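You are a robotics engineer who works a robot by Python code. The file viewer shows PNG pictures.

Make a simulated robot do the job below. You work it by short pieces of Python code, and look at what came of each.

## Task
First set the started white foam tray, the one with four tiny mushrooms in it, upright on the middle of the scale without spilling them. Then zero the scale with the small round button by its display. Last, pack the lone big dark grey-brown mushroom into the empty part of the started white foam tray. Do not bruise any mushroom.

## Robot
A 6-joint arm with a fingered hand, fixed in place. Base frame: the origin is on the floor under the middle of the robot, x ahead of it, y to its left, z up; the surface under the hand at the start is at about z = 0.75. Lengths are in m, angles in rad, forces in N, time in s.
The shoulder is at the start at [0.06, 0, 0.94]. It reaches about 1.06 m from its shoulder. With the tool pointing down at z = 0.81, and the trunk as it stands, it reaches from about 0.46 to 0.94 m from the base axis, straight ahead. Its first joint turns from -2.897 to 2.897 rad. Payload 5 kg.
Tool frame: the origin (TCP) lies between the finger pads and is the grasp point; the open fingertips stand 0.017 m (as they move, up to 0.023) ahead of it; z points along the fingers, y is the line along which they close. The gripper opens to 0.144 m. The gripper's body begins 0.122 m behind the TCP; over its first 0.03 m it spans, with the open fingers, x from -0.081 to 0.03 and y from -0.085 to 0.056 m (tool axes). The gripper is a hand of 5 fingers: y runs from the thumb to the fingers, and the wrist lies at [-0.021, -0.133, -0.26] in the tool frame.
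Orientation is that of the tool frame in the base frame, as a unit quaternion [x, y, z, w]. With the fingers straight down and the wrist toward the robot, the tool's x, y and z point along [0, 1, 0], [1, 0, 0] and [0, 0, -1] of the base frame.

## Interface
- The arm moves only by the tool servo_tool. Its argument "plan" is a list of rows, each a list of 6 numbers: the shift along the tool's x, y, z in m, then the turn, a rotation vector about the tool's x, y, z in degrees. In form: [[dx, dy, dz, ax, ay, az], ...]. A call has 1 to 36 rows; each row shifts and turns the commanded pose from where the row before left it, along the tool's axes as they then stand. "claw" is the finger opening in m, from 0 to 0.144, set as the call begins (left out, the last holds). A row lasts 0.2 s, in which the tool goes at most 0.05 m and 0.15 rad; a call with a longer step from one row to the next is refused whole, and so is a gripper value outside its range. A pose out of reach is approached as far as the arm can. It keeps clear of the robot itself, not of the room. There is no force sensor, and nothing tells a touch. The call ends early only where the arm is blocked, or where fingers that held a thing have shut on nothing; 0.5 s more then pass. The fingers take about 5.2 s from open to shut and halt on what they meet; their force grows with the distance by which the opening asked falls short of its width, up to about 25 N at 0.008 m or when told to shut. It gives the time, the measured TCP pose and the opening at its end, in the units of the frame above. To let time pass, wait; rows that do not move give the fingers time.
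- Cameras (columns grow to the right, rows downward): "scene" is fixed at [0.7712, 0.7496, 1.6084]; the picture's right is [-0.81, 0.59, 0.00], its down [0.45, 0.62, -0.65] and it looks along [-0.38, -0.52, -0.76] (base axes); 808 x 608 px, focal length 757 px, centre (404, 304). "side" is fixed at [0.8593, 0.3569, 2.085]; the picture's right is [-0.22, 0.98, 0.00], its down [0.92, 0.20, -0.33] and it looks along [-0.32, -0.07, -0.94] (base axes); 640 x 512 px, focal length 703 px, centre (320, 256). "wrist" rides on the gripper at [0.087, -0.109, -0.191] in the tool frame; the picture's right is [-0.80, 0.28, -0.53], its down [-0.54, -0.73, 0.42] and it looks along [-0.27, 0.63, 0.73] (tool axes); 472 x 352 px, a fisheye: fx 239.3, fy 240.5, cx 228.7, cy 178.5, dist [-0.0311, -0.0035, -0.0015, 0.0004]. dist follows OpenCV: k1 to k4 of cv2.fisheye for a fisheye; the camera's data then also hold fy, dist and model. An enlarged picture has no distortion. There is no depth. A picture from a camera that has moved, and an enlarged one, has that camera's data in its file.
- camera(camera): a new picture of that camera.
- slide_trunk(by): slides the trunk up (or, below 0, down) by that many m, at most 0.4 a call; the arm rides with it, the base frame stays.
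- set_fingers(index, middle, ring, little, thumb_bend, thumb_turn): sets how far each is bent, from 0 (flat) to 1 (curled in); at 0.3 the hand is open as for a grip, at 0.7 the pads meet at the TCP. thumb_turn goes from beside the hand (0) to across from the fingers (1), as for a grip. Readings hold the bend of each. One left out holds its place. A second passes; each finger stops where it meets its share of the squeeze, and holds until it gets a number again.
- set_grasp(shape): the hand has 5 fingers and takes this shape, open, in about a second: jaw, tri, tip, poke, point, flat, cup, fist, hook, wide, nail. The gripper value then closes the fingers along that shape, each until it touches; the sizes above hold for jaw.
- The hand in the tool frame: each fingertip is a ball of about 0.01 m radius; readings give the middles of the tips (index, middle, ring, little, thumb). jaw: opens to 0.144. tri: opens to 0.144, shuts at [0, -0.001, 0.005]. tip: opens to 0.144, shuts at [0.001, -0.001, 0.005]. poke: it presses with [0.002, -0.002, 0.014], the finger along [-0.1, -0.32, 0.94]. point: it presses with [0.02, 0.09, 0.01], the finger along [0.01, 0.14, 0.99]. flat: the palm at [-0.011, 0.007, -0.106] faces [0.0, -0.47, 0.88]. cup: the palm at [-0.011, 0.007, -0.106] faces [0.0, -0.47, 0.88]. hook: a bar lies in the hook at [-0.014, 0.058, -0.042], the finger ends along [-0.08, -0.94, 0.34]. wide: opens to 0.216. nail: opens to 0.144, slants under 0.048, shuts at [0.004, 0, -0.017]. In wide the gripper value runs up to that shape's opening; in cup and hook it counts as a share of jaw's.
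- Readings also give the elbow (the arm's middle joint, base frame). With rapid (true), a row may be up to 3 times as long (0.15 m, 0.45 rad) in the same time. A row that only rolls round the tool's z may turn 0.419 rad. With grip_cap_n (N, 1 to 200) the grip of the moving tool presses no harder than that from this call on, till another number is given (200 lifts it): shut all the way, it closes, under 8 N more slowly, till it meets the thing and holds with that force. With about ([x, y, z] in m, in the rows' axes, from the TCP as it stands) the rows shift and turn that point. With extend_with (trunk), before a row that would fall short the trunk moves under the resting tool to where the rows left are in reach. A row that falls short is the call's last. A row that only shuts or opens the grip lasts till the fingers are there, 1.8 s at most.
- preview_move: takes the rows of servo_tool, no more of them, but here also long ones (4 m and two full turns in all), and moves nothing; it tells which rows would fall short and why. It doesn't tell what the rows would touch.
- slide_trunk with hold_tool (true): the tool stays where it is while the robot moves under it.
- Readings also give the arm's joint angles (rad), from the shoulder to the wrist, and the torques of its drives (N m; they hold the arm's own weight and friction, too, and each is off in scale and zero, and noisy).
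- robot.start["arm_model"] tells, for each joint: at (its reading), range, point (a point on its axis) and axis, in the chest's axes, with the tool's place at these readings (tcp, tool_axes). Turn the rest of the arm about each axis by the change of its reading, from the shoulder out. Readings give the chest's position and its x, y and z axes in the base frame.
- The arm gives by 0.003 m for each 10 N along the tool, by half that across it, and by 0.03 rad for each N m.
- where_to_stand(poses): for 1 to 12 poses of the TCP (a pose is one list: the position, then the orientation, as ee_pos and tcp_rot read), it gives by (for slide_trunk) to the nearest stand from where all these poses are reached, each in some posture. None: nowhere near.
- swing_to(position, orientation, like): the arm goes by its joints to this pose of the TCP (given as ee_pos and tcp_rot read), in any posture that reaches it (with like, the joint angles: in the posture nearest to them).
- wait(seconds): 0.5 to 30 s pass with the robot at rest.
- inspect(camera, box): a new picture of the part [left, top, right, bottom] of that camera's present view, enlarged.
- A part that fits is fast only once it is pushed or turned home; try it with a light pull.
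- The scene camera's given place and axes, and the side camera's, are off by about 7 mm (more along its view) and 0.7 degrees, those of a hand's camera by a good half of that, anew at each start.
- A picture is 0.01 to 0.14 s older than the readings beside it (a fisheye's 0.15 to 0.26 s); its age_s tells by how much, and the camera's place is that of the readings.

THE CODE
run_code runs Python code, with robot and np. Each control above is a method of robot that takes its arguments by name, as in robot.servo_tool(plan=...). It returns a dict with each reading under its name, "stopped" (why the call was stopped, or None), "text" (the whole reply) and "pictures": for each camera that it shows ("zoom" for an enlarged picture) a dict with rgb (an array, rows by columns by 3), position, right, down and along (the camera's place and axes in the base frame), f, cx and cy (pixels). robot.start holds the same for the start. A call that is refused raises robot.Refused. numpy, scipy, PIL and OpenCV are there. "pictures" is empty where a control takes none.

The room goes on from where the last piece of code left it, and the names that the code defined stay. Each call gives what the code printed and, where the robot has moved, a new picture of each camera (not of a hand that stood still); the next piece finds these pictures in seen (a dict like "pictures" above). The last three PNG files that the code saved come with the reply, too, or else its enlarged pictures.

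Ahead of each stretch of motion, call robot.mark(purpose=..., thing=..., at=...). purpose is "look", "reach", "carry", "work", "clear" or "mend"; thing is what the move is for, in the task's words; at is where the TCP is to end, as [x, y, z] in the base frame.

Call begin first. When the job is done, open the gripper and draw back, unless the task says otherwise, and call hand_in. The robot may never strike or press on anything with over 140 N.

Request:
begin()

```text
The code runs in /workdir/runs/start0.
clock: 0.0
ee_pos: [0.5491, 0.2268, 0.9467]
tcp_rot: [0.707, 0.707, 0.001, -0.001]
opening: 0.1438
shape: jaw
bend: [0.3, 0.3, 0.3, 0.3, 0.3, 0.97]
fingertips: [[0.0092, 0.0811, 0.0051], [-0.016, 0.082, 0.0061], [-0.0387, 0.0833, 0.0002], [-0.0614, 0.0801, -0.0263], [0.0007, -0.0828, 0.0033]]
joint angles: [-0.518, -0.089, 0.0, 1.97, -0.684, 0.855, 0.555]
joint torques: [0.81, -16.75, 0.24, -14.94, -1.28, -1.7, 0.04]
elbow: [0.0652, 0.0046, 1.2983]
trunk travel left (down, up): [-0.349, 0.241]
chest position: [0.0003, 0.0016, 0.9399]
chest axes: [[1.0, 0.0004, -0.0006], [-0.0004, 1.0, -0.0009], [0.0006, 0.0009, 1.0]]
at 0 s; pictures: scene, wrist, side
```

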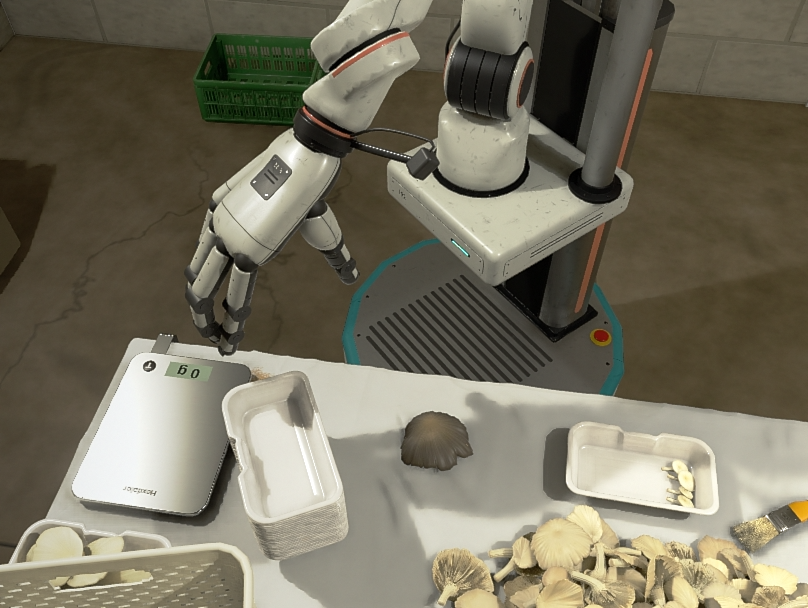

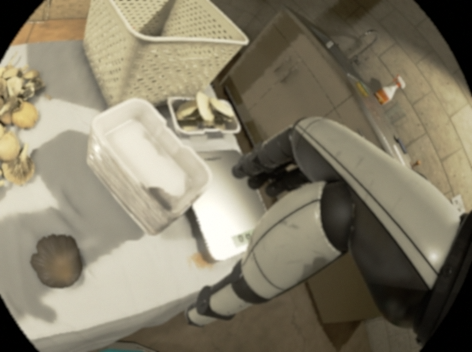

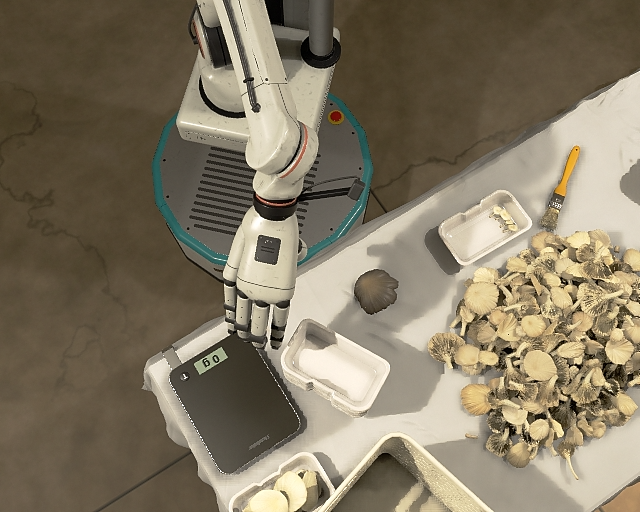

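```python
import numpy as np, cv2, json
from PIL import Image
S=robot.start
print(S.keys())
for k,v in S['pictures'].items():
    print(k,{a:(b if a!='rgb' else b.shape) for a,b in v.items()})
print(json.dumps(S['arm_model'],default=lambda o:o.tolist()))
Z={}
Z['s_tray']=robot.inspect(camera='scene',box=[540,390,740,540])['pictures']['zoom']
Z['d_tray']=robot.inspect(camera='side',box=[415,170,555,282])['pictures']['zoom']
Z['s_scale']=robot.inspect(camera='scene',box=[50,320,330,530])['pictures']['zoom']
for k,v in Z.items(): print(k,{a:(b if a!='rgb' else b.shape) for a,b in v.items()})
```

```text
dict_keys(['stopped', 'text', 'clock', 'ee_pos', 'tcp_rot', 'opening', 'shape', 'bend', 'fingertips', 'joint angles', 'joint torques', 'elbow', 'trunk travel left (down, up)', 'chest position', 'chest axes', 'pictures', 'arm_model'])
scene {'position': array([0.7712, 0.7496, 1.6084]), 'right': array([-0.8078,  0.5895,  0.    ]), 'down': array([ 0.4498,  0.6163, -0.6465]), 'along': array([-0.3811, -0.5222, -0.7629]), 'f': 756.6, 'cx': 404.0, 'cy': 304.0, 'age_s': 0.02, 'rgb': (608, 808, 3)}
wrist {'position': array([0.4412, 0.3125, 1.1386]), 'right': array([ 0.2844, -0.7969,  0.5329]), 'down': array([-0.7263, -0.5419, -0.4229]), 'along': array([ 0.626 , -0.2668, -0.7328]), 'f': 239.3, 'cx': 228.7, 'cy': 178.5, 'fy': 240.5, 'dist': array([-0.0311, -0.0035, -0.0015,  0.0004]), 'model': 'fisheye', 'age_s': 0.202, 'rgb': (352, 472, 3)}
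side {'position': array([0.8593, 0.3569, 2.085 ]), 'right': array([-0.2164,  0.9763,  0.    ]), 'down': array([ 0.9219,  0.2044, -0.3291]), 'along': array([-0.3213, -0.0712, -0.9443]), 'f': 702.9, 'cx': 320.0, 'cy': 256.0, 'age_s': 0.039, 'rgb': (512, 640, 3)}
{"at": [-0.51906, -0.08884, 0.0, 1.97013, -0.6833, 0.85591, 0.55467], "range": [[-2.86234, 2.86234], [-1.46608, 2.05949], [0.0, 0.0], [0.03491, 2.56563], [-2.86234, 2.86234], [-2.86234, 2.86234], [-3.00197, 3.00197]], "point": [[0.0596, -0.0007, -0.1714], [0.0595, -0.0008, 0.0003], [0.0512, -0.0056, 0.106], [0.0659, 0.0026, 0.3561], [0.1848, 0.0705, 0.3534], [0.4155, 0.2024, 0.2684], [0.4576, 0.2025, 0.2125]], "axis": [[0.0006, 0.0009, -1.0], [-0.4961, 0.8683, 0.0005], [0.0, 0.0, 0.0], [-0.4961, 0.8683, 0.0005], [0.8269, 0.4727, -0.3045], [-0.0642, 0.7371, -0.6728], [0.6017, 0.002, -0.7987]], "slides": [false, false, false, false, false, false, false], "tcp": [0.5487, 0.2243, 0.0082], "tool_axes": [[-0.0012, 1.0, 0.0015], [1.0, 0.0012, -0.0002], [-0.0002, 0.0015, -1.0]]}
s_tray {'position': array([0.7712, 0.7496, 1.6084]), 'right': array([-0.8078,  0.5895,  0.    ]), 'down': array([ 0.4498,  0.6163, -0.6465]), 'along': array([-0.3811, -0.5222, -0.7629]), 'f': 3056.7, 'cx': -549.4, 'cy': -346.4, 'age_s': 0.02, 'rgb': (608, 808, 3)}
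d_tray {'position': array([0.8593, 0.3569, 2.085 ]), 'right': array([-0.2164,  0.9763,  0.    ]), 'down': array([ 0.9219,  0.2044, -0.3291]), 'along': array([-0.3213, -0.0712, -0.9443]), 'f': 3213.3, 'cx': -434.3, 'cy': 393.1, 'age_s': 0.039, 'rgb': (512, 640, 3)}
s_scale {'position': array([0.7712, 0.7496, 1.6084]), 'right': array([-0.8078,  0.5895,  0.    ]), 'down': array([ 0.4498,  0.6163, -0.6465]), 'along': array([-0.3811, -0.5222, -0.7629]), 'f': 2183.4, 'cx': 1021.5, 'cy': -45.2, 'age_s': 0.02, 'rgb': (608, 808, 3)}
at 0 s; pictures: 002_zoom.png, 003_zoom.png, 004_zoom.png
```

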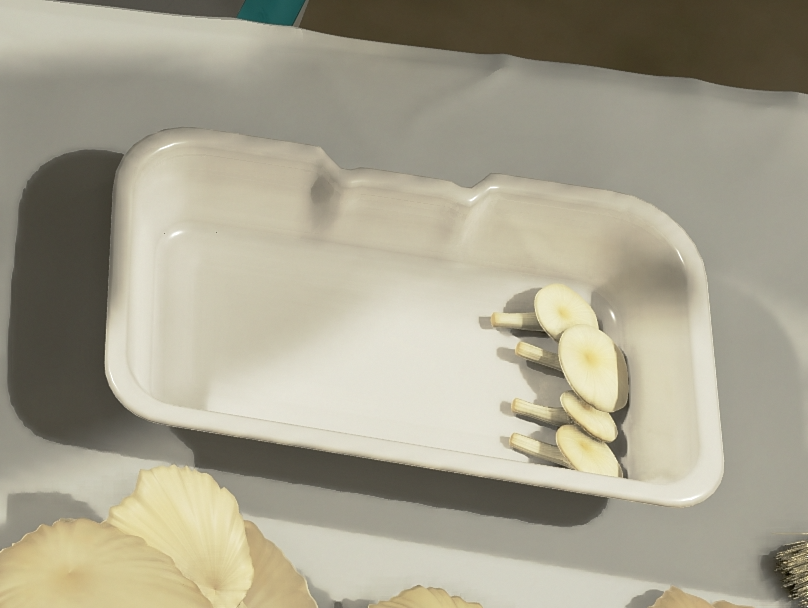

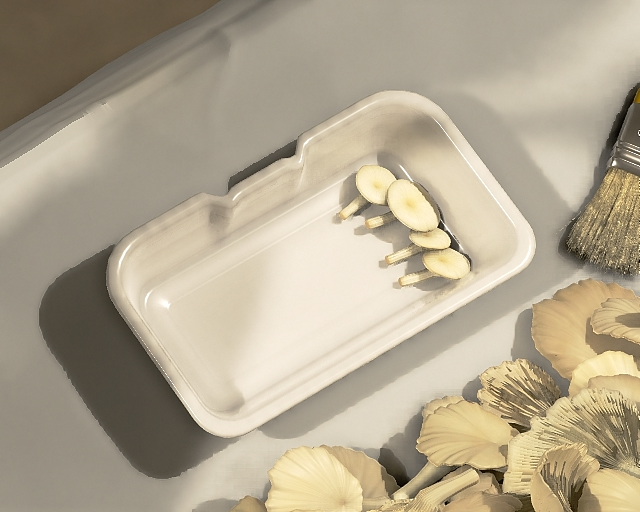

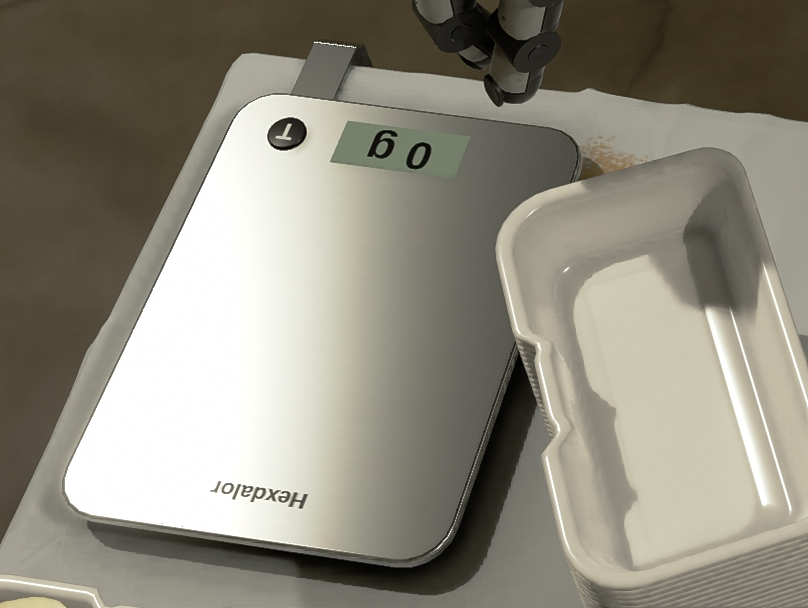

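```python
Z['d_scale']=robot.inspect(camera='side',box=[130,310,350,486])['pictures']['zoom']
Z['s_mush']=robot.inspect(camera='scene',box=[370,390,504,491])['pictures']['zoom']
Z['d_mush']=robot.inspect(camera='side',box=[323,248,430,334])['pictures']['zoom']
```

```text
at 0 s; pictures: 005_zoom.png, 006_zoom.png, 007_zoom.png
```

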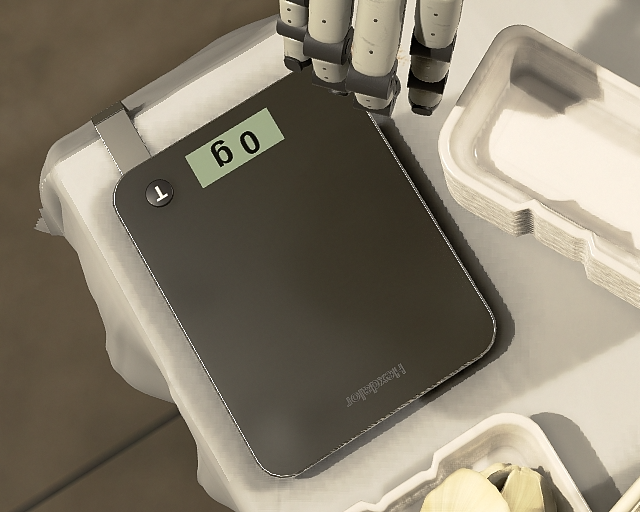

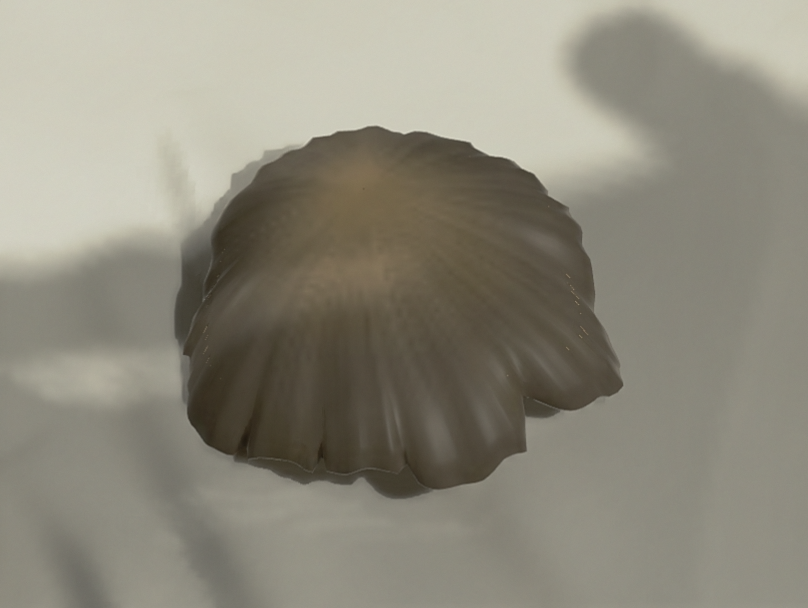

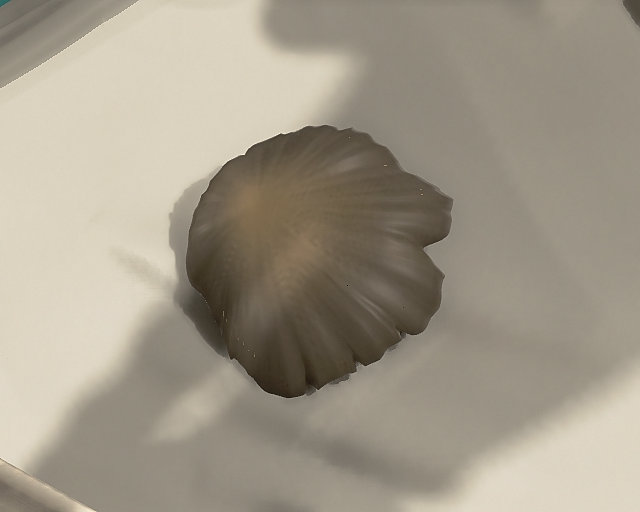

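```python
Z['s_hand']=robot.inspect(camera='scene',box=[150,190,390,370])['pictures']['zoom']
Z['d_hand']=robot.inspect(camera='side',box=[190,230,410,430])['pictures']['zoom']
Z['w_mush']=robot.inspect(camera='wrist',box=[10,220,110,300])['pictures']['zoom']
```

```text
at 0 s; pictures: 008_zoom.png, 009_zoom.png, 010_zoom.png
```

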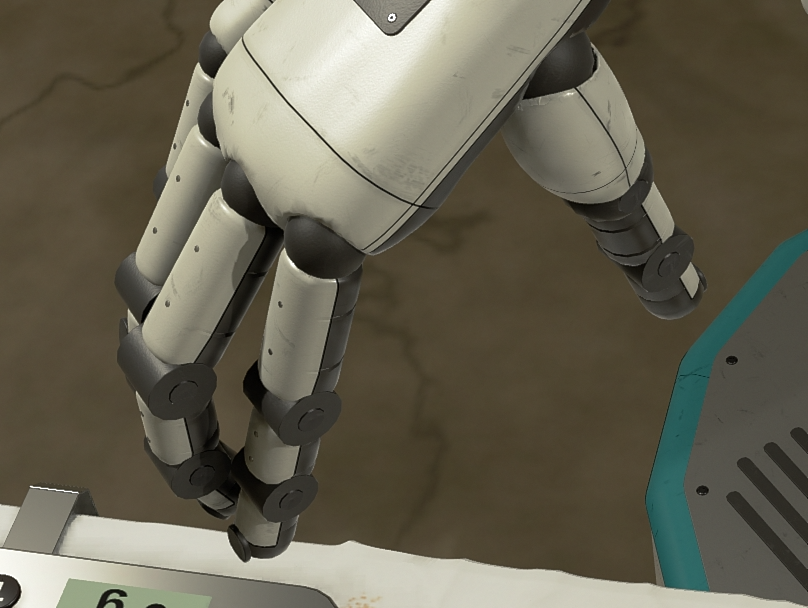

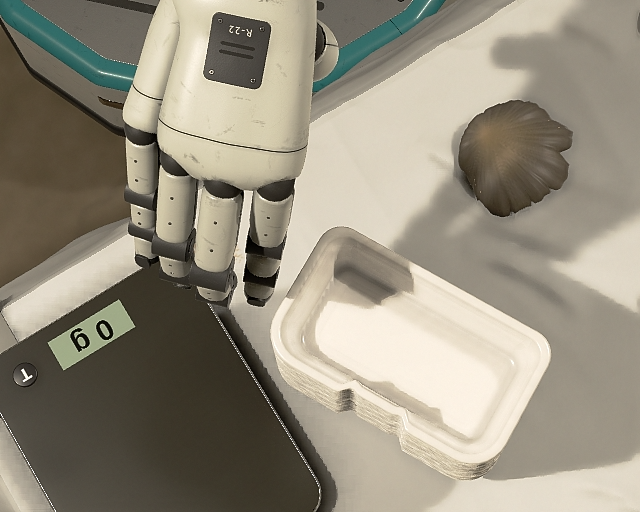

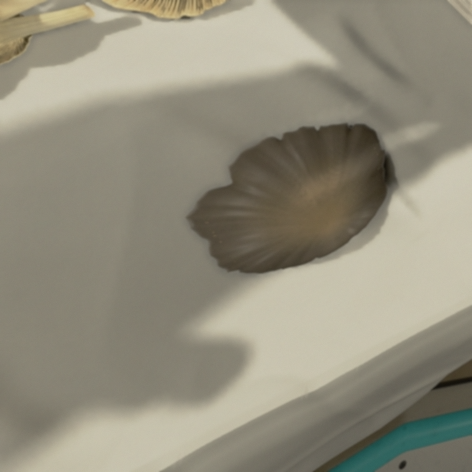

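```python
from scipy.spatial.transform import Rotation as Rot
from scipy.optimize import least_squares
np.set_printoptions(precision=4,suppress=True)
def ray(c,u,v):
    x=(u-c['cx'])/c['f']; y=(v-c['cy'])/c.get('fy',c['f'])
    if c.get('model')=='fisheye':
        x,y=cv2.fisheye.undistortPoints(np.array([[[x,y]]],float),np.eye(3),np.array(c['dist']))[0,0]
    d=c['right']*x+c['down']*y+c['along']
    return np.array(c['position']),d/np.linalg.norm(d)
def proj(c,p):
    q=np.array(p)-c['position']; x,y,z=q@c['right'],q@c['down'],q@c['along']
    if c.get('model')=='fisheye':
        r=np.hypot(x,y); th=np.arctan2(r,z); k=c['dist']
        td=th*(1+k[0]*th**2+k[1]*th**4+k[2]*th**6+k[3]*th**8)
        return np.array([c['cx']+c['f']*td*x/r,c['cy']+c['fy']*td*y/r])
    return np.array([c['cx']+c['f']*x/z,c['cy']+c.get('fy',c['f'])*y/z])
def onz(c,u,v,z):
    o,d=ray(c,u,v); return o+d*(z-o[2])/d[2]
def tri(obs):
    A=np.zeros((3,3));b=np.zeros(3);rs=[]
    for c,u,v in obs:
        o,d=ray(c,u,v);M=np.eye(3)-np.outer(d,d);A+=M;b+=M@o;rs.append((o,M))
    p=np.linalg.solve(A,b)
    return p,[round(float(np.linalg.norm(M@(p-o))),4) for o,M in rs]
P={
'button':[('s_scale',287,132),('d_scale',159,193)],
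'disp1':[('s_scale',347,121),('d_scale',185,155)],
'disp2':[('s_scale',471,136),('d_scale',267,108)],
'disp3':[('s_scale',457,179),('d_scale',284,140)],
'disp4':[('s_scale',330,162),('d_scale',203,188)],
'notchM':[('s_mush',524,396),('d_mush',423,247),('w_mush',232,183)],
'tipM':[('s_mush',623,385),('d_mush',453,200),('w_mush',187,217)],
'crackM':[('s_mush',321,459),('d_mush',354,361),('w_mush',317,129)],
'stem1':[('s_tray',493,320),('d_tray',341,216)],
'stem4':[('s_tray',512,441),('d_tray',401,282)],
'cap2':[('s_tray',590,358),('d_tray',412,201)],
'tn1':[('s_tray',320,147),('d_tray',203,193)],
'tn2':[('s_tray',493,174),('d_tray',299,138)],
}
for k,o in P.items():
    print(k,*tri([(Z[n],u,v) for n,u,v in o]), tri([(Z[n],u,v) for n,u,v in o[:2]])[0])
R0=Rot.from_quat(S['tcp_rot']).as_matrix()
for t in S['fingertips']:
    p=np.array(S['ee_pos'])+R0@t
    print(p,proj(Z['s_hand'],p),proj(Z['d_hand'],p),proj(S['pictures']['wrist'],p))
Z['w_scale']=robot.inspect(camera='wrist',box=[160,140,290,270])['pictures']['zoom']
Z['w_stack']=robot.inspect(camera='wrist',box=[70,85,230,245])['pictures']['zoom']
Z['s_stack']=robot.inspect(camera='scene',box=[160,360,430,570])['pictures']['zoom']
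```

```text
button [0.6981 0.0628 0.7729] [0.0015, 0.0015] [0.6981 0.0628 0.7729]
disp1 [0.6715 0.0721 0.7714] [0.0006, 0.0006] [0.6715 0.0721 0.7714]
disp2 [0.6296 0.1162 0.7734] [0.0017, 0.0017] [0.6296 0.1162 0.7734]
disp3 [0.6462 0.1317 0.7698] [0.0024, 0.0024] [0.6462 0.1317 0.7698]
disp4 [0.6887 0.0892 0.7712] [0.0014, 0.0014] [0.6887 0.0892 0.7712]
notchM [0.4412 0.4118 0.7588] [0.0021, 0.0038, 0.0029] [0.4462 0.4135 0.7689]
tipM [0.4198 0.4186 0.7502] [0.0022, 0.0044, 0.003] [0.4254 0.4206 0.7615]
crackM [0.4837 0.3976 0.7565] [0.0023, 0.0036, 0.0029] [0.4877 0.3987 0.7651]
stem1 [0.254  0.5754 0.768 ] [0.0019, 0.0019] [0.254  0.5754 0.768 ]
stem4 [0.2793 0.6055 0.7675] [0.0017, 0.0017] [0.2793 0.6055 0.7675]
cap2 [0.2452 0.6031 0.7774] [0.0011, 0.0011] [0.2452 0.6031 0.7774]
tn1 [0.2695 0.5106 0.7969] [0.0018, 0.0018] [0.2695 0.5106 0.7969]
tn2 [0.2341 0.5479 0.7963] [0.0022, 0.0022] [0.2341 0.5479 0.7963]
[0.6302 0.236  0.9416] [275.9118 541.5882] [265.2042 283.9829] [236.921  167.8723]
[0.6311 0.2108 0.9406] [238.2531 495.5128] [227.1177 277.3813] [252.8577 179.2661]
[0.6324 0.1881 0.9464] [200.0446 443.1731] [191.7462 269.8426] [269.8498 186.4573]
[0.6292 0.1653 0.9728] [161.8545 345.3842] [154.1577 248.042 ] [297.329  189.6441]
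[0.4663 0.2275 0.9434] [680.3619 302.4048] [309.9906  47.2428] [194.7282 307.7625]
at 0 s; pictures: 011_zoom.png, 012_zoom.png, 013_zoom.png
```

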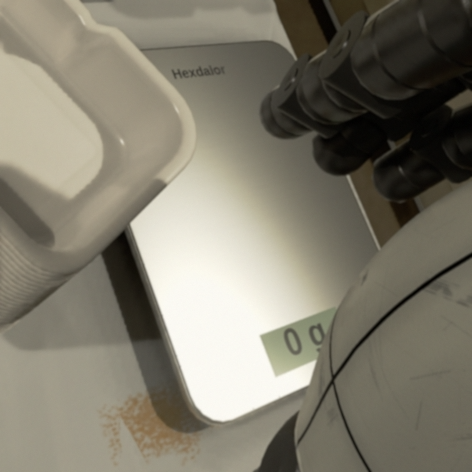

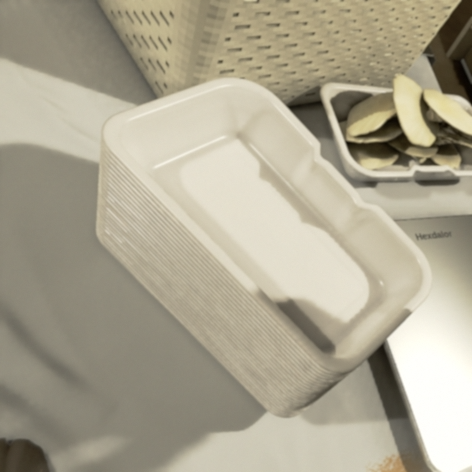

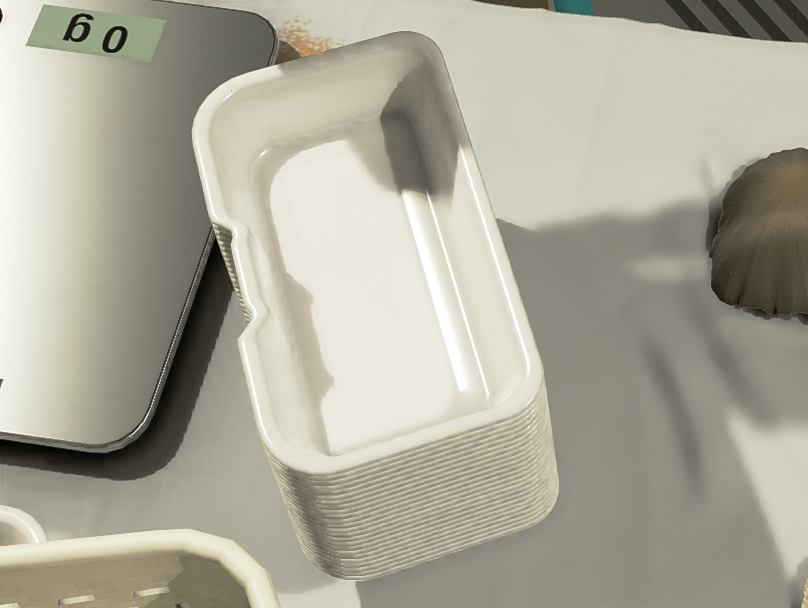

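```python
def camname(n): return {'s':'scene','d':'side','w':'wrist'}[n[0]]
def Rq(q): return Rot.from_quat(q).as_matrix()
for n in Z: Z[n]['Rt']=R0
def corr(c,name,x):
    i={'scene':0,'side':6,'wrist':12}[name]
    dp=x[i:i+3]; dr=x[i+3:i+6]
    if name=='wrist': dp=c['Rt']@dp; dr=c['Rt']@dr
    Rm=Rot.from_rotvec(dr).as_matrix()
    c2=dict(c); c2['position']=c['position']+dp
    for k in('right','down','along'): c2[k]=Rm@c[k]
    return c2
P['disp2'].append(('w_scale',276,377)); P['disp3'].append(('w_scale',260,335))
P['sn1']=[('s_stack',213,222),('d_hand',336,391),('w_stack',380,207)]
P['sn2']=[('s_stack',239,340),('d_hand',398,428),('w_stack',319,143)]
tips=[np.array(S['ee_pos'])+R0@t for t in S['fingertips']]
K=[(tips[0],('s_hand',266,530),.002),(tips[4],('s_hand',670,289),.002),(tips[0],('d_hand',257,289),.0025),
   (tips[0],('w_scale',283,116),.0015),(tips[1],('w_scale',336,152),.0015),(tips[2],('w_scale',398,177),.0015)]
for p,(n,u,v),s in K: print(n,proj(Z[n],p),u,v)
def BA():
    global X,PT
    names=list(P)
    x0=np.concatenate([np.zeros(18)]+[tri([(Z[n],u,v) for n,u,v in P[k]])[0] for k in names])
    def res(x):
        r=[]
        for i,(sp,sr) in enumerate([(.005,.008),(.005,.008),(.003,.005)]):
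            r+=list(x[6*i:6*i+3]/sp)+list(x[6*i+3:6*i+6]/sr)
        def e(p,n,u,v,s):
            c=corr(Z[n],camname(n),x);o,d=ray(c,u,v);q=p-o
            return list((q-d*(q@d))/s)
        for j,k in enumerate(names):
            for n,u,v in P[k]: r+=e(x[18+3*j:21+3*j],n,u,v,.0006)
        for p,(n,u,v),s in K: r+=e(p,n,u,v,s)
        zs=[x[20+3*names.index(k)] for k in('disp1','disp2','disp3','disp4')]
        r+=list((np.array(zs)-np.mean(zs))/.0005)
        return np.array(r)
    s=least_squares(res,x0,loss='soft_l1',f_scale=2)
    X=s.x[:18];print(X.reshape(3,6),s.cost)
    PT={k:s.x[18+3*j:21+3*j] for j,k in enumerate(names)}
    for k in names: print(k,PT[k],tri([(C(n),u,v) for n,u,v in P[k]])[1])
    for p,(n,u,v),s in K: print(n,proj(C(n),p),u,v)
def C(n): return corr(Z[n],camname(n),X)
BA()
```

```text
s_hand [275.9118 541.5882] 266 530
s_hand [680.3619 302.4048] 670 289
d_hand [265.2042 283.9829] 257 289
w_scale [277.422 101.127] 283 116
w_scale [330.7893 138.9491] 336 152
w_scale [388.6576 163.0791] 398 177
[[-0.0023  0.      0.001   0.0045 -0.0031 -0.0014]
 [-0.0014  0.0062 -0.0003 -0.0017  0.0017  0.0019]
 [ 0.0028  0.0044  0.0003  0.0005  0.0075  0.0017]] 22.899680187140287
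button [0.6959 0.0659 0.7698] [0.0001, 0.0001]
disp1 [0.6693 0.0751 0.7682] [0.0008, 0.0008]
disp2 [0.627  0.1184 0.7683] [0.0003, 0.0004, 0.0002]
disp3 [0.6441 0.1353 0.7681] [0.001, 0.0008, 0.0003]
disp4 [0.6866 0.0923 0.7682] [0.0, 0.0]
notchM [0.4427 0.4164 0.7637] [0.0002, 0.0004, 0.0002]
tipM [0.4213 0.4233 0.7548] [0.0003, 0.0005, 0.0004]
crackM [0.4849 0.4023 0.7621] [0.0001, 0.0004, 0.0004]
stem1 [0.2476 0.579  0.7593] [0.0001, 0.0001]
stem4 [0.2731 0.6093 0.7589] [0.0001, 0.0001]
cap2 [0.2387 0.6069 0.7687] [0.0006, 0.0006]
tn1 [0.2639 0.5137 0.7896] [0.0, 0.0]
tn2 [0.2277 0.5512 0.7882] [0.0004, 0.0004]
sn1 [0.6747 0.2958 0.8792] [0.0001, 0.0008, 0.0008]
sn2 [0.6898 0.3451 0.8795] [0.0007, 0.0024, 0.0019]
s_hand [267.6435 533.3442] 266 530
s_hand [672.2008 293.3757] 670 289
d_hand [258.2303 287.4424] 257 289
w_scale [284.6025 114.4176] 283 116
w_scale [338.5458 151.8712] 336 152
w_scale [397.0496 175.7597] 398 177
at 0 s; pictures: none, as the robot has not moved
```

```python
def topview(c,cen,half,z,N=800,grid=0.02):
    # image: right=+y , down=+x
    ys=cen[1]+np.linspace(-half,half,N); xs=cen[0]+np.linspace(-half,half,N)
    Y,Xx=np.meshgrid(ys,xs); q=np.stack([Xx,Y,np.full_like(Y,z)],-1)-c['position']
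    zz=q@c['along']; u=c['cx']+c['f']*(q@c['right'])/zz; v=c['cy']+c.get('fy',c['f'])*(q@c['down'])/zz
    im=cv2.remap(np.ascontiguousarray(c['rgb']),u.astype('f4'),v.astype('f4'),cv2.INTER_LINEAR)
    ov=im.copy()
    for g in np.arange(np.ceil(xs[0]/grid),xs[-1]/grid):
        r=int(round((g*grid-xs[0])/(2*half)*(N-1))); cv2.line(ov,(0,r),(N,r),(0,120,255),1); cv2.putText(im,'%.2f'%(g*grid),(0,r),0,.4,(255,0,0),1);cv2.putText(ov,'%.2f'%(g*grid),(0,r),0,.4,(255,0,0),1)
    for g in np.arange(np.ceil(ys[0]/grid),ys[-1]/grid):
        r=int(round((g*grid-ys[0])/(2*half)*(N-1))); cv2.line(ov,(r,0),(r,N),(0,120,255),1); cv2.putText(im,'%.2f'%(g*grid),(r,12),0,.4,(255,0,0),1);cv2.putText(ov,'%.2f'%(g*grid),(r,12),0,.4,(255,0,0),1)
    return cv2.addWeighted(im,.7,ov,.3,0)
Image.fromarray(np.hstack([topview(C('s_tray'),(.28,.565),.12,.788),topview(C('d_tray'),(.28,.565),.12,.788)])).save('a.png')
Image.fromarray(np.hstack([topview(C('s_scale'),(.72,.17),.16,.768),topview(C('d_scale'),(.72,.17),.16,.768)])).save('b.png')
Image.fromarray(np.hstack([topview(C(n),(.455,.385),.06,.762,N=600,grid=.01) for n in('s_mush','d_mush','w_mush')])).save('c.png')
```

```text
at 0 s; pictures: a.png, b.png, c.png
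```

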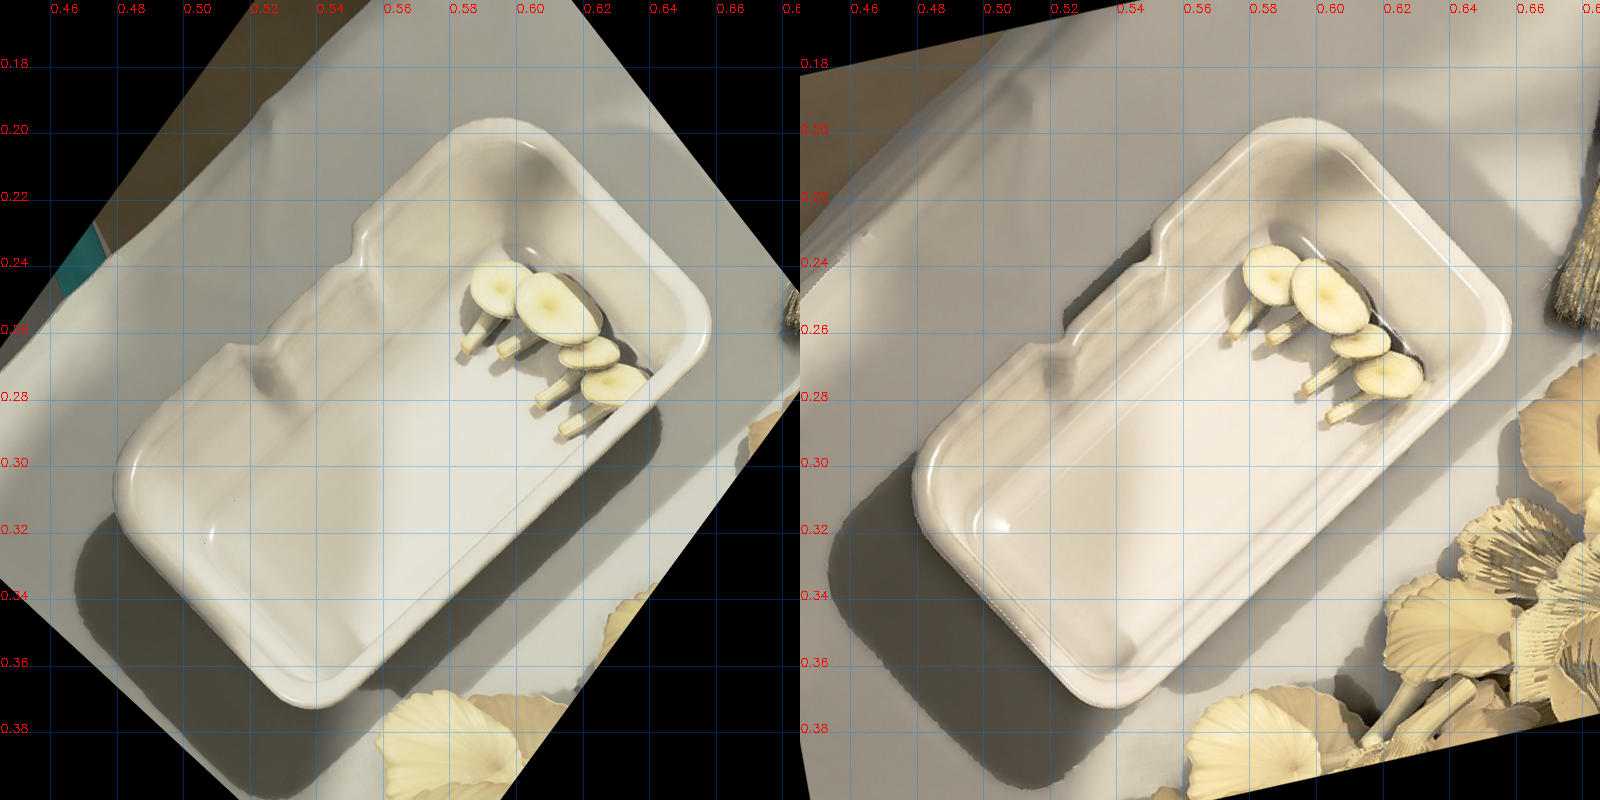

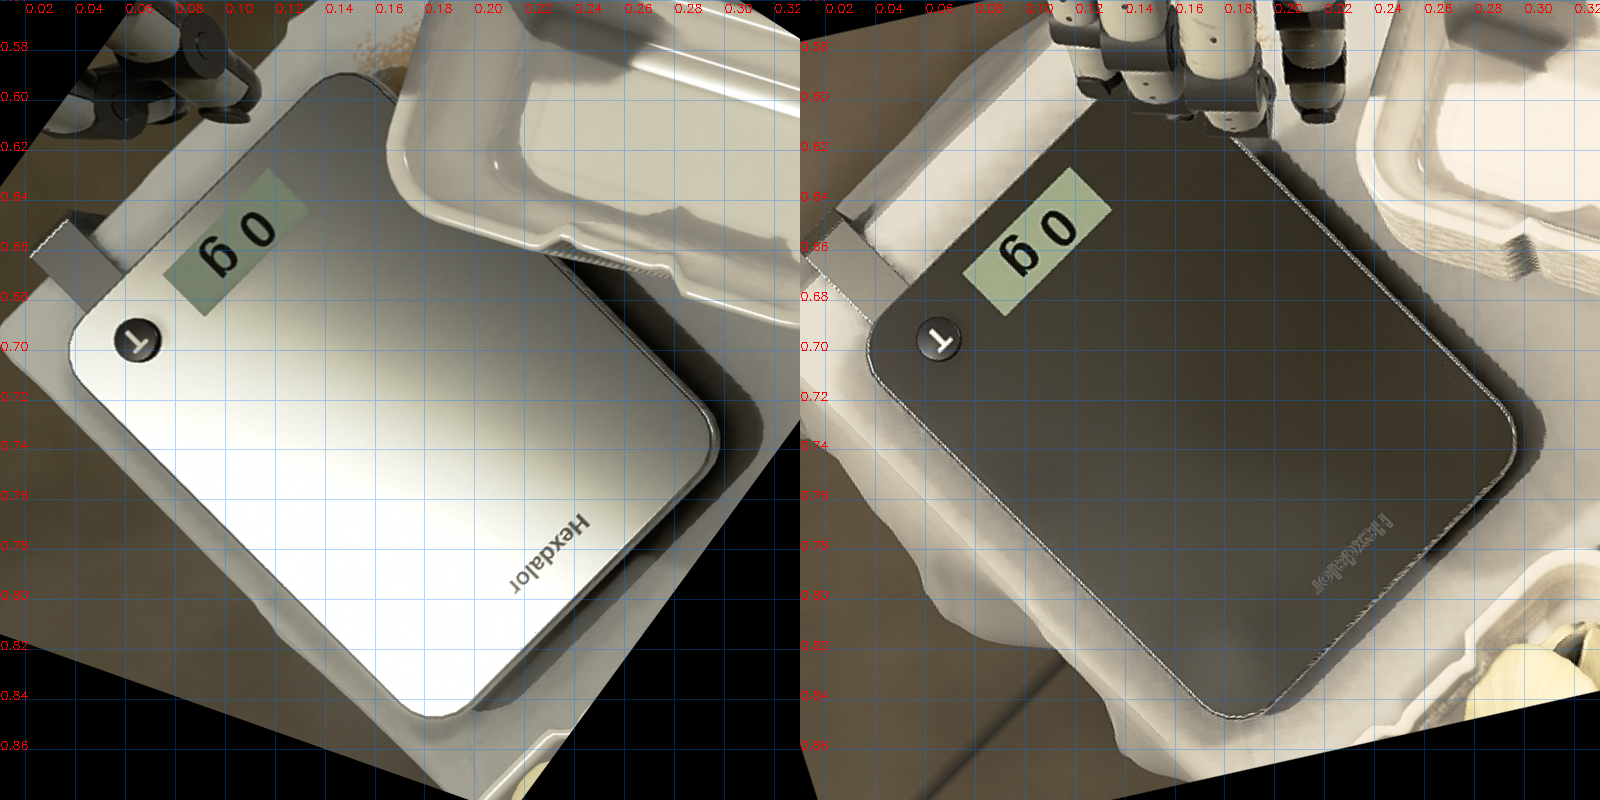

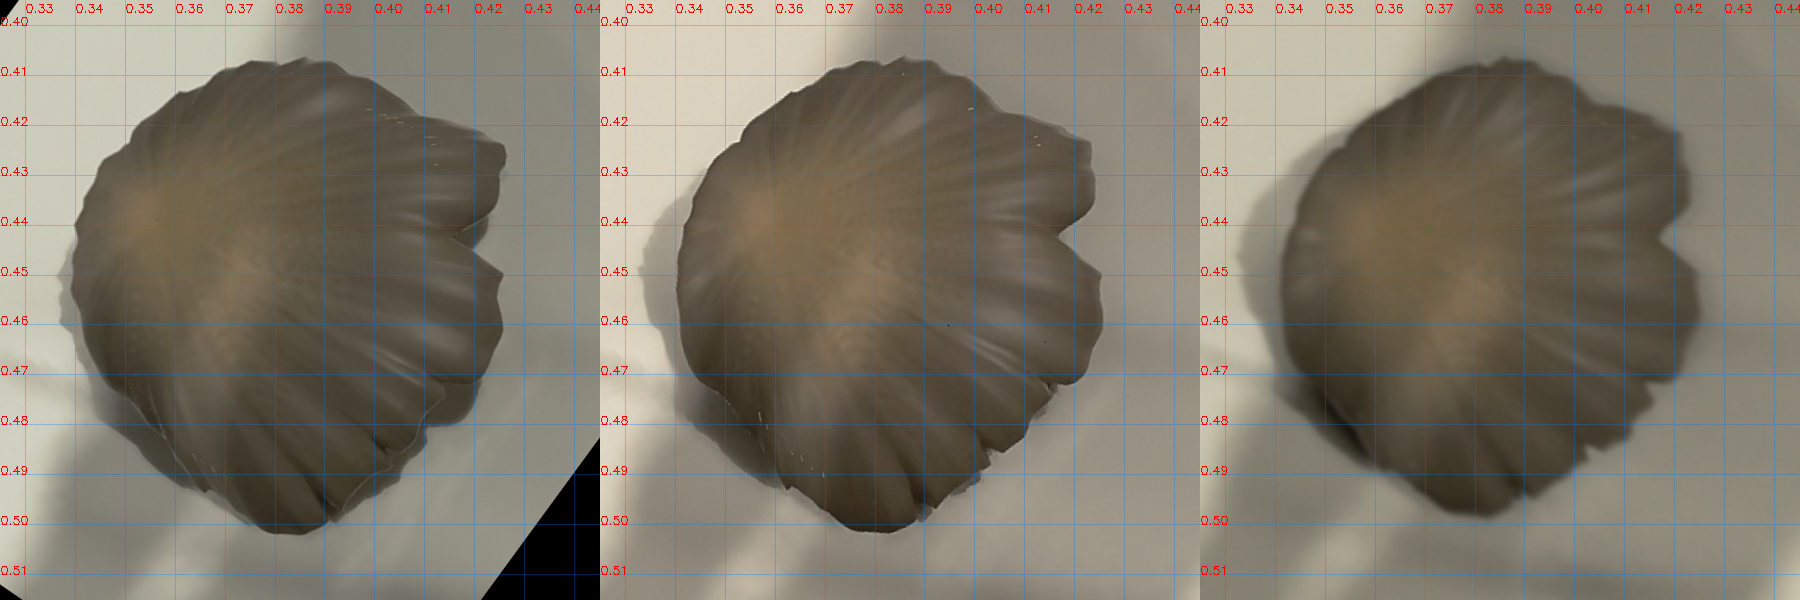

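```python
Z['s_gap']=robot.inspect(camera='scene',box=[530,440,760,608])['pictures']['zoom']
Z['d_gap']=robot.inspect(camera='side',box=[435,190,585,310])['pictures']['zoom']
def rview(c,cen,yaw,half,z,N=800,grid=0.01):
    # local frame: v (down in picture) at azimuth yaw, u (right) = yaw+90
    v=np.array([np.cos(yaw),np.sin(yaw),0]);u=np.array([-v[1],v[0],0])
    t=np.linspace(-half,half,N);U,V=np.meshgrid(t,t)
    q=np.array([cen[0],cen[1],z])+U[...,None]*u+V[...,None]*v-c['position']
    zz=q@c['along']; a=c['cx']+c['f']*(q@c['right'])/zz; b=c['cy']+c.get('fy',c['f'])*(q@c['down'])/zz
    im=cv2.remap(np.ascontiguousarray(c['rgb']),a.astype('f4'),b.astype('f4'),cv2.INTER_LINEAR);ov=im.copy()
    for g in np.arange(np.ceil(-half/grid),half/grid):
        r=int(round((g*grid+half)/(2*half)*(N-1)));col=(255,0,0) if g==0 else (0,120,255)
        cv2.line(ov,(0,r),(N,r),col,1);cv2.line(ov,(r,0),(r,N),col,1)
        for I in(im,ov):
            cv2.putText(I,'%d'%round(g*grid*1000),(0,r),0,.35,(255,0,0),1);cv2.putText(I,'%d'%round(g*grid*1000),(r-8,12),0,.35,(255,0,0),1)
    return cv2.addWeighted(im,.72,ov,.28,0)
TC=np.array([.2842,.5685]);TY=np.radians(43.7)
Image.fromarray(np.hstack([rview(C(n),TC,TY,.12,.788) for n in('s_gap','d_gap')])).save('a.png')
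Image.fromarray(np.hstack([rview(C(n),TC,TY,.12,.753) for n in('s_gap','d_gap')])).save('b.png')
SC=np.array([.7185,.167]);SY=np.radians(45)
Image.fromarray(np.hstack([rview(C('d_scale'),SC,SY,.16,.768,grid=.02),rview(C('d_hand'),SC,SY,.16,.879,grid=.02)])).save('c.png')
```

```text
at 0 s; pictures: a.png, b.png, c.png
```

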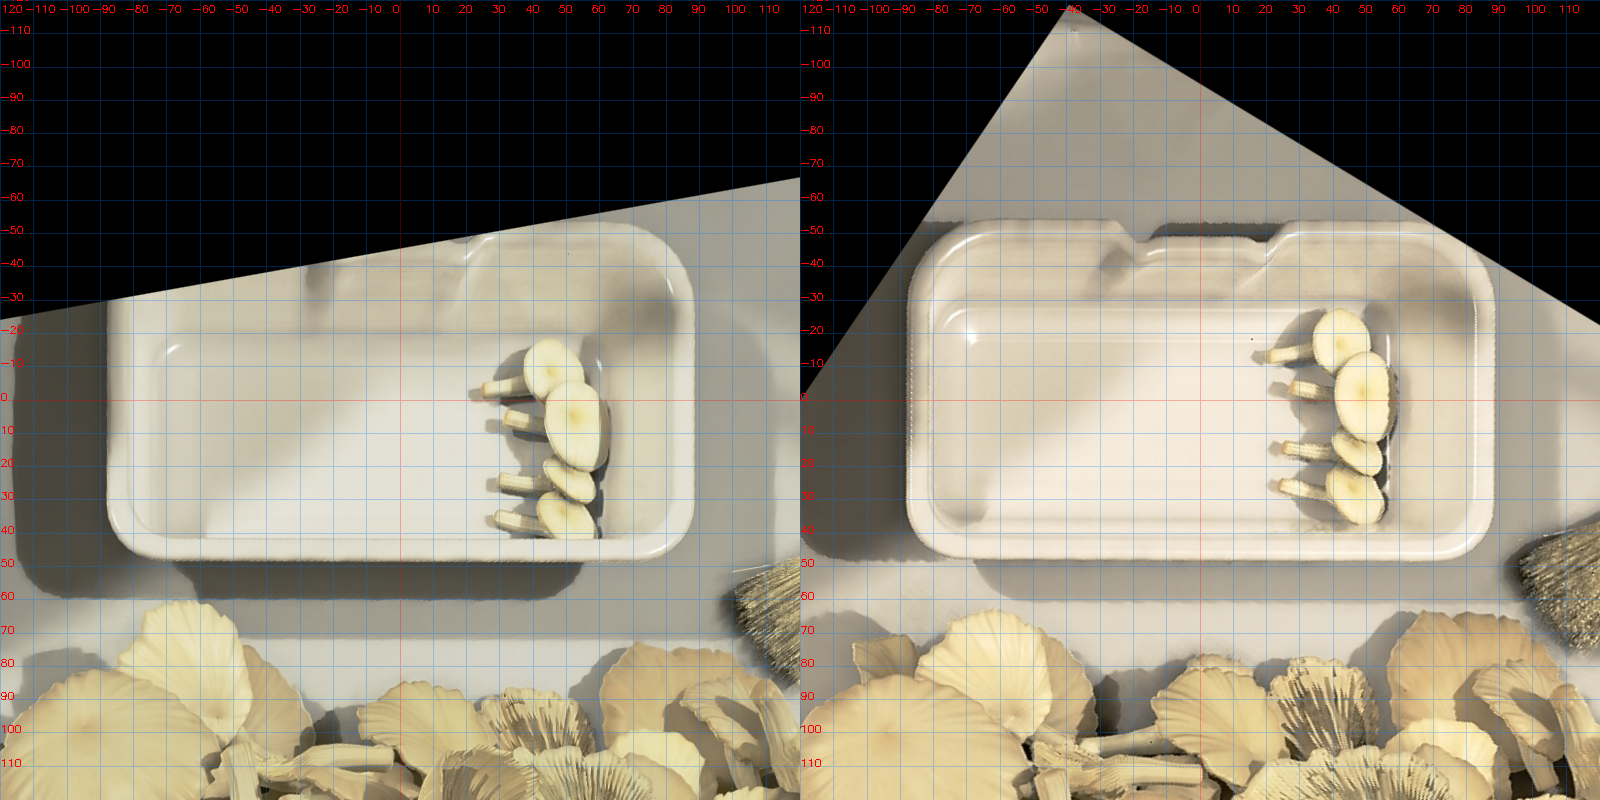

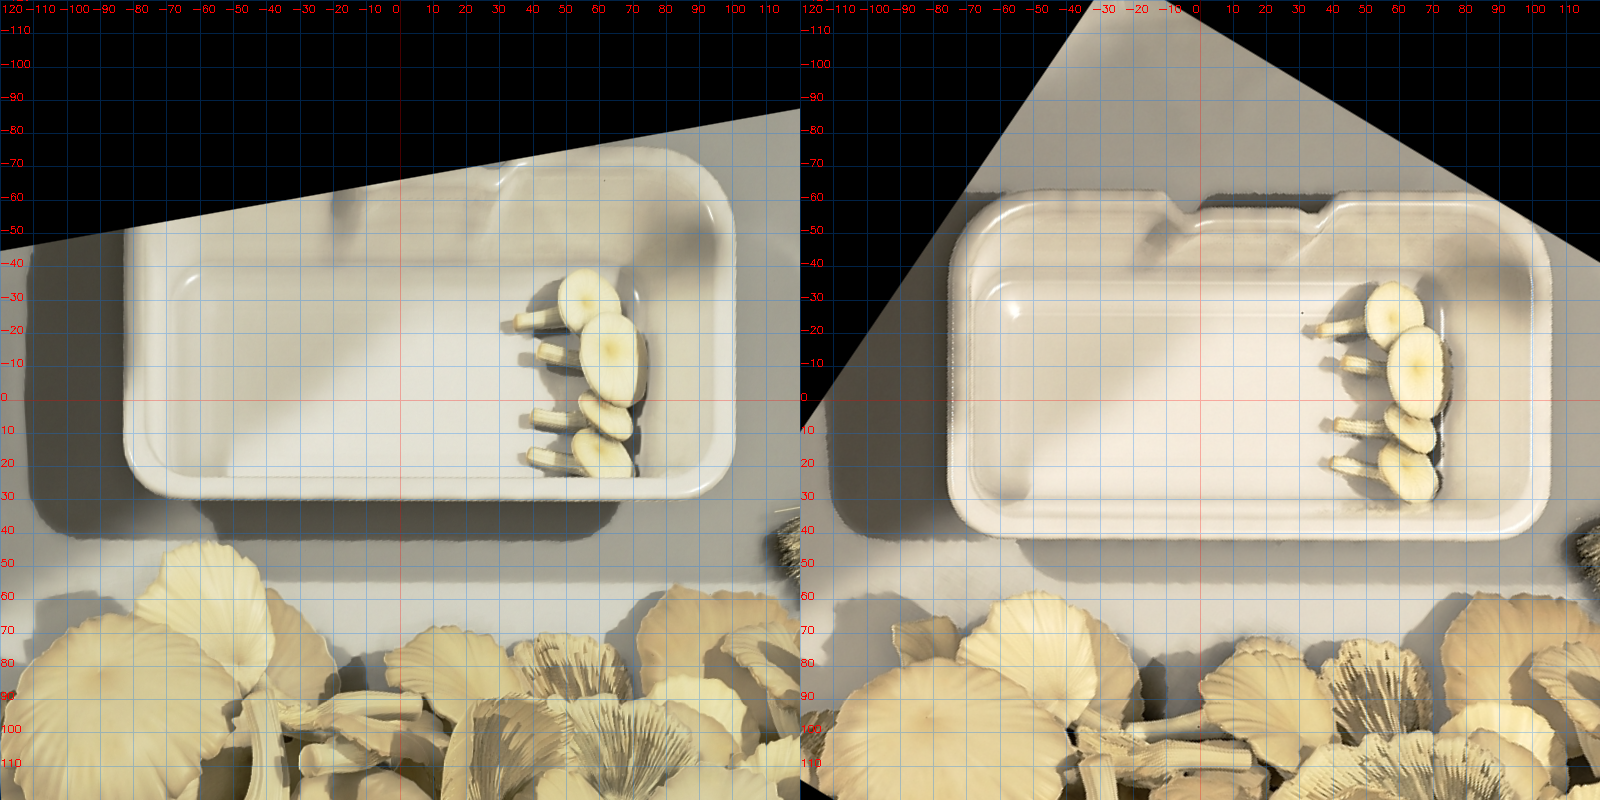

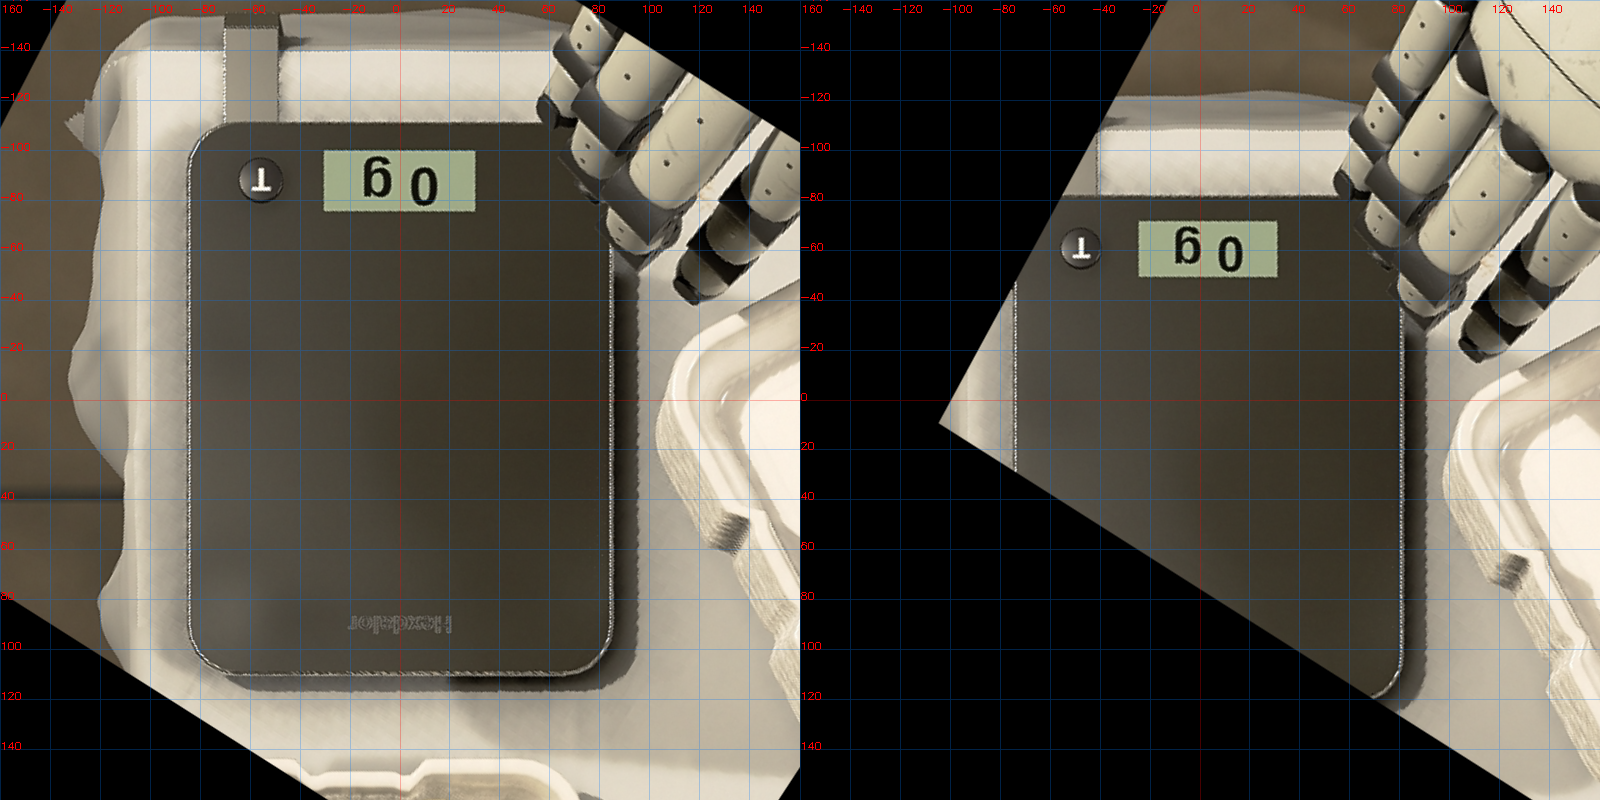

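```python
from scipy.spatial.transform import Slerp
def Rdown(yaw):
    c,s=np.cos(yaw),np.sin(yaw)
    return np.array([[-s,c,0],[c,s,0],[0,0,-1.]]).T
def axes(yaw):
    v=np.array([np.cos(yaw),np.sin(yaw),0]);return np.array([-v[1],v[0],0]),v
cmd={'p':np.array(S['ee_pos']),'R':R0.copy()}
def bez(cp,n=400):
    from math import comb
    cp=np.array(cp,float);t=np.linspace(0,1,n)[:,None];k=len(cp)-1
    return sum(comb(k,i)*t**i*(1-t)**(k-i)*cp[i] for i in range(k+1))
def profile(n,ramp=.3):
    t=(np.arange(n)+.5)/n;w=np.minimum(1,np.minimum(t,1-t)/ramp);w=np.sin(w*np.pi/2)**1.3
    return np.cumsum(w)/w.sum()
def poses(curve,R1,step=.04,rstep=.13,R_0=None,rspan=(0,1),ramp=.3,nmin=2):
    R_0=cmd['R'] if R_0 is None else R_0
    L=np.r_[0,np.cumsum(np.linalg.norm(np.diff(curve,axis=0),axis=1))]
    rv=Rot.from_matrix(R_0.T@R1).as_rotvec()
    for n in range(nmin,60):
        s=profile(n,ramp);r=np.clip((s-rspan[0])/(rspan[1]-rspan[0]),0,1)
        if np.diff(np.r_[0,s]).max()*L[-1]<=step and np.diff(np.r_[0,r]).max()*np.linalg.norm(rv)<=rstep:break
    return [(np.array([np.interp(a*L[-1],L,curve[:,i]) for i in range(3)]),R_0@Rot.from_rotvec(rv*b).as_matrix()) for a,b in zip(s,r)]
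def rows(ps,p=None,R=None):
    p=cmd['p'] if p is None else p;R=cmd['R'] if R is None else R;out=[]
    for q,Q in ps:
        out.append([float(a) for a in np.r_[R.T@(q-p),np.degrees(Rot.from_matrix(R.T@Q).as_rotvec())]]);p,R=q,Q
    return out
def show(r):
    global last;last=r
    for k in('stopped','clock','ee_pos','tcp_rot','opening','bend','fingertips','joint angles','joint torques'):print(k,np.array(r[k]).tolist() if r.get(k) is not None else None)
    print('cmd',cmd['p'],'rot err deg',np.degrees(Rot.from_matrix(cmd['R'].T@Rq(r['tcp_rot'])).as_rotvec()))
def go(ps,**kw):
    r=robot.servo_tool(plan=rows(ps),**kw);cmd['p'],cmd['R']=ps[-1][0].copy(),ps[-1][1].copy();print(len(ps),'rows');show(r);return r
uT,vT=axes(TY);uS,vS=axes(SY);UP=np.array([0,0,1.])
G=np.r_[TC,.783]+.006*uT-.003*vT
H=G+UP*.045
p0=cmd['p']
ps1=poses(bez([p0,p0+(H-p0)*[.55,.55,0],H+UP*.11,H]),Rdown(TY),step=.046,rspan=(0,.85))
PL=np.r_[SC,.802]+.004*uS+.006*vS
print(G,PL,len(ps1))
print(robot.preview_move(plan=rows(ps1+[(G,Rdown(TY)),(G+UP*.15,Rdown(TY)),(PL+UP*.14,Rdown(SY)),(PL,Rdown(SY))]))['text'])
```

```text
[0.2779 0.5708 0.783 ] [0.7199 0.1741 0.802 ] 15
every row is in reach
fingertips at the last pose, as now bent (base frame): [[0.771, 0.236, 0.797], [0.789, 0.219, 0.796], [0.806, 0.203, 0.802], [0.82, 0.186, 0.828], [0.661, 0.113, 0.8]]
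at 0 s; pictures: scene, wrist, side
```

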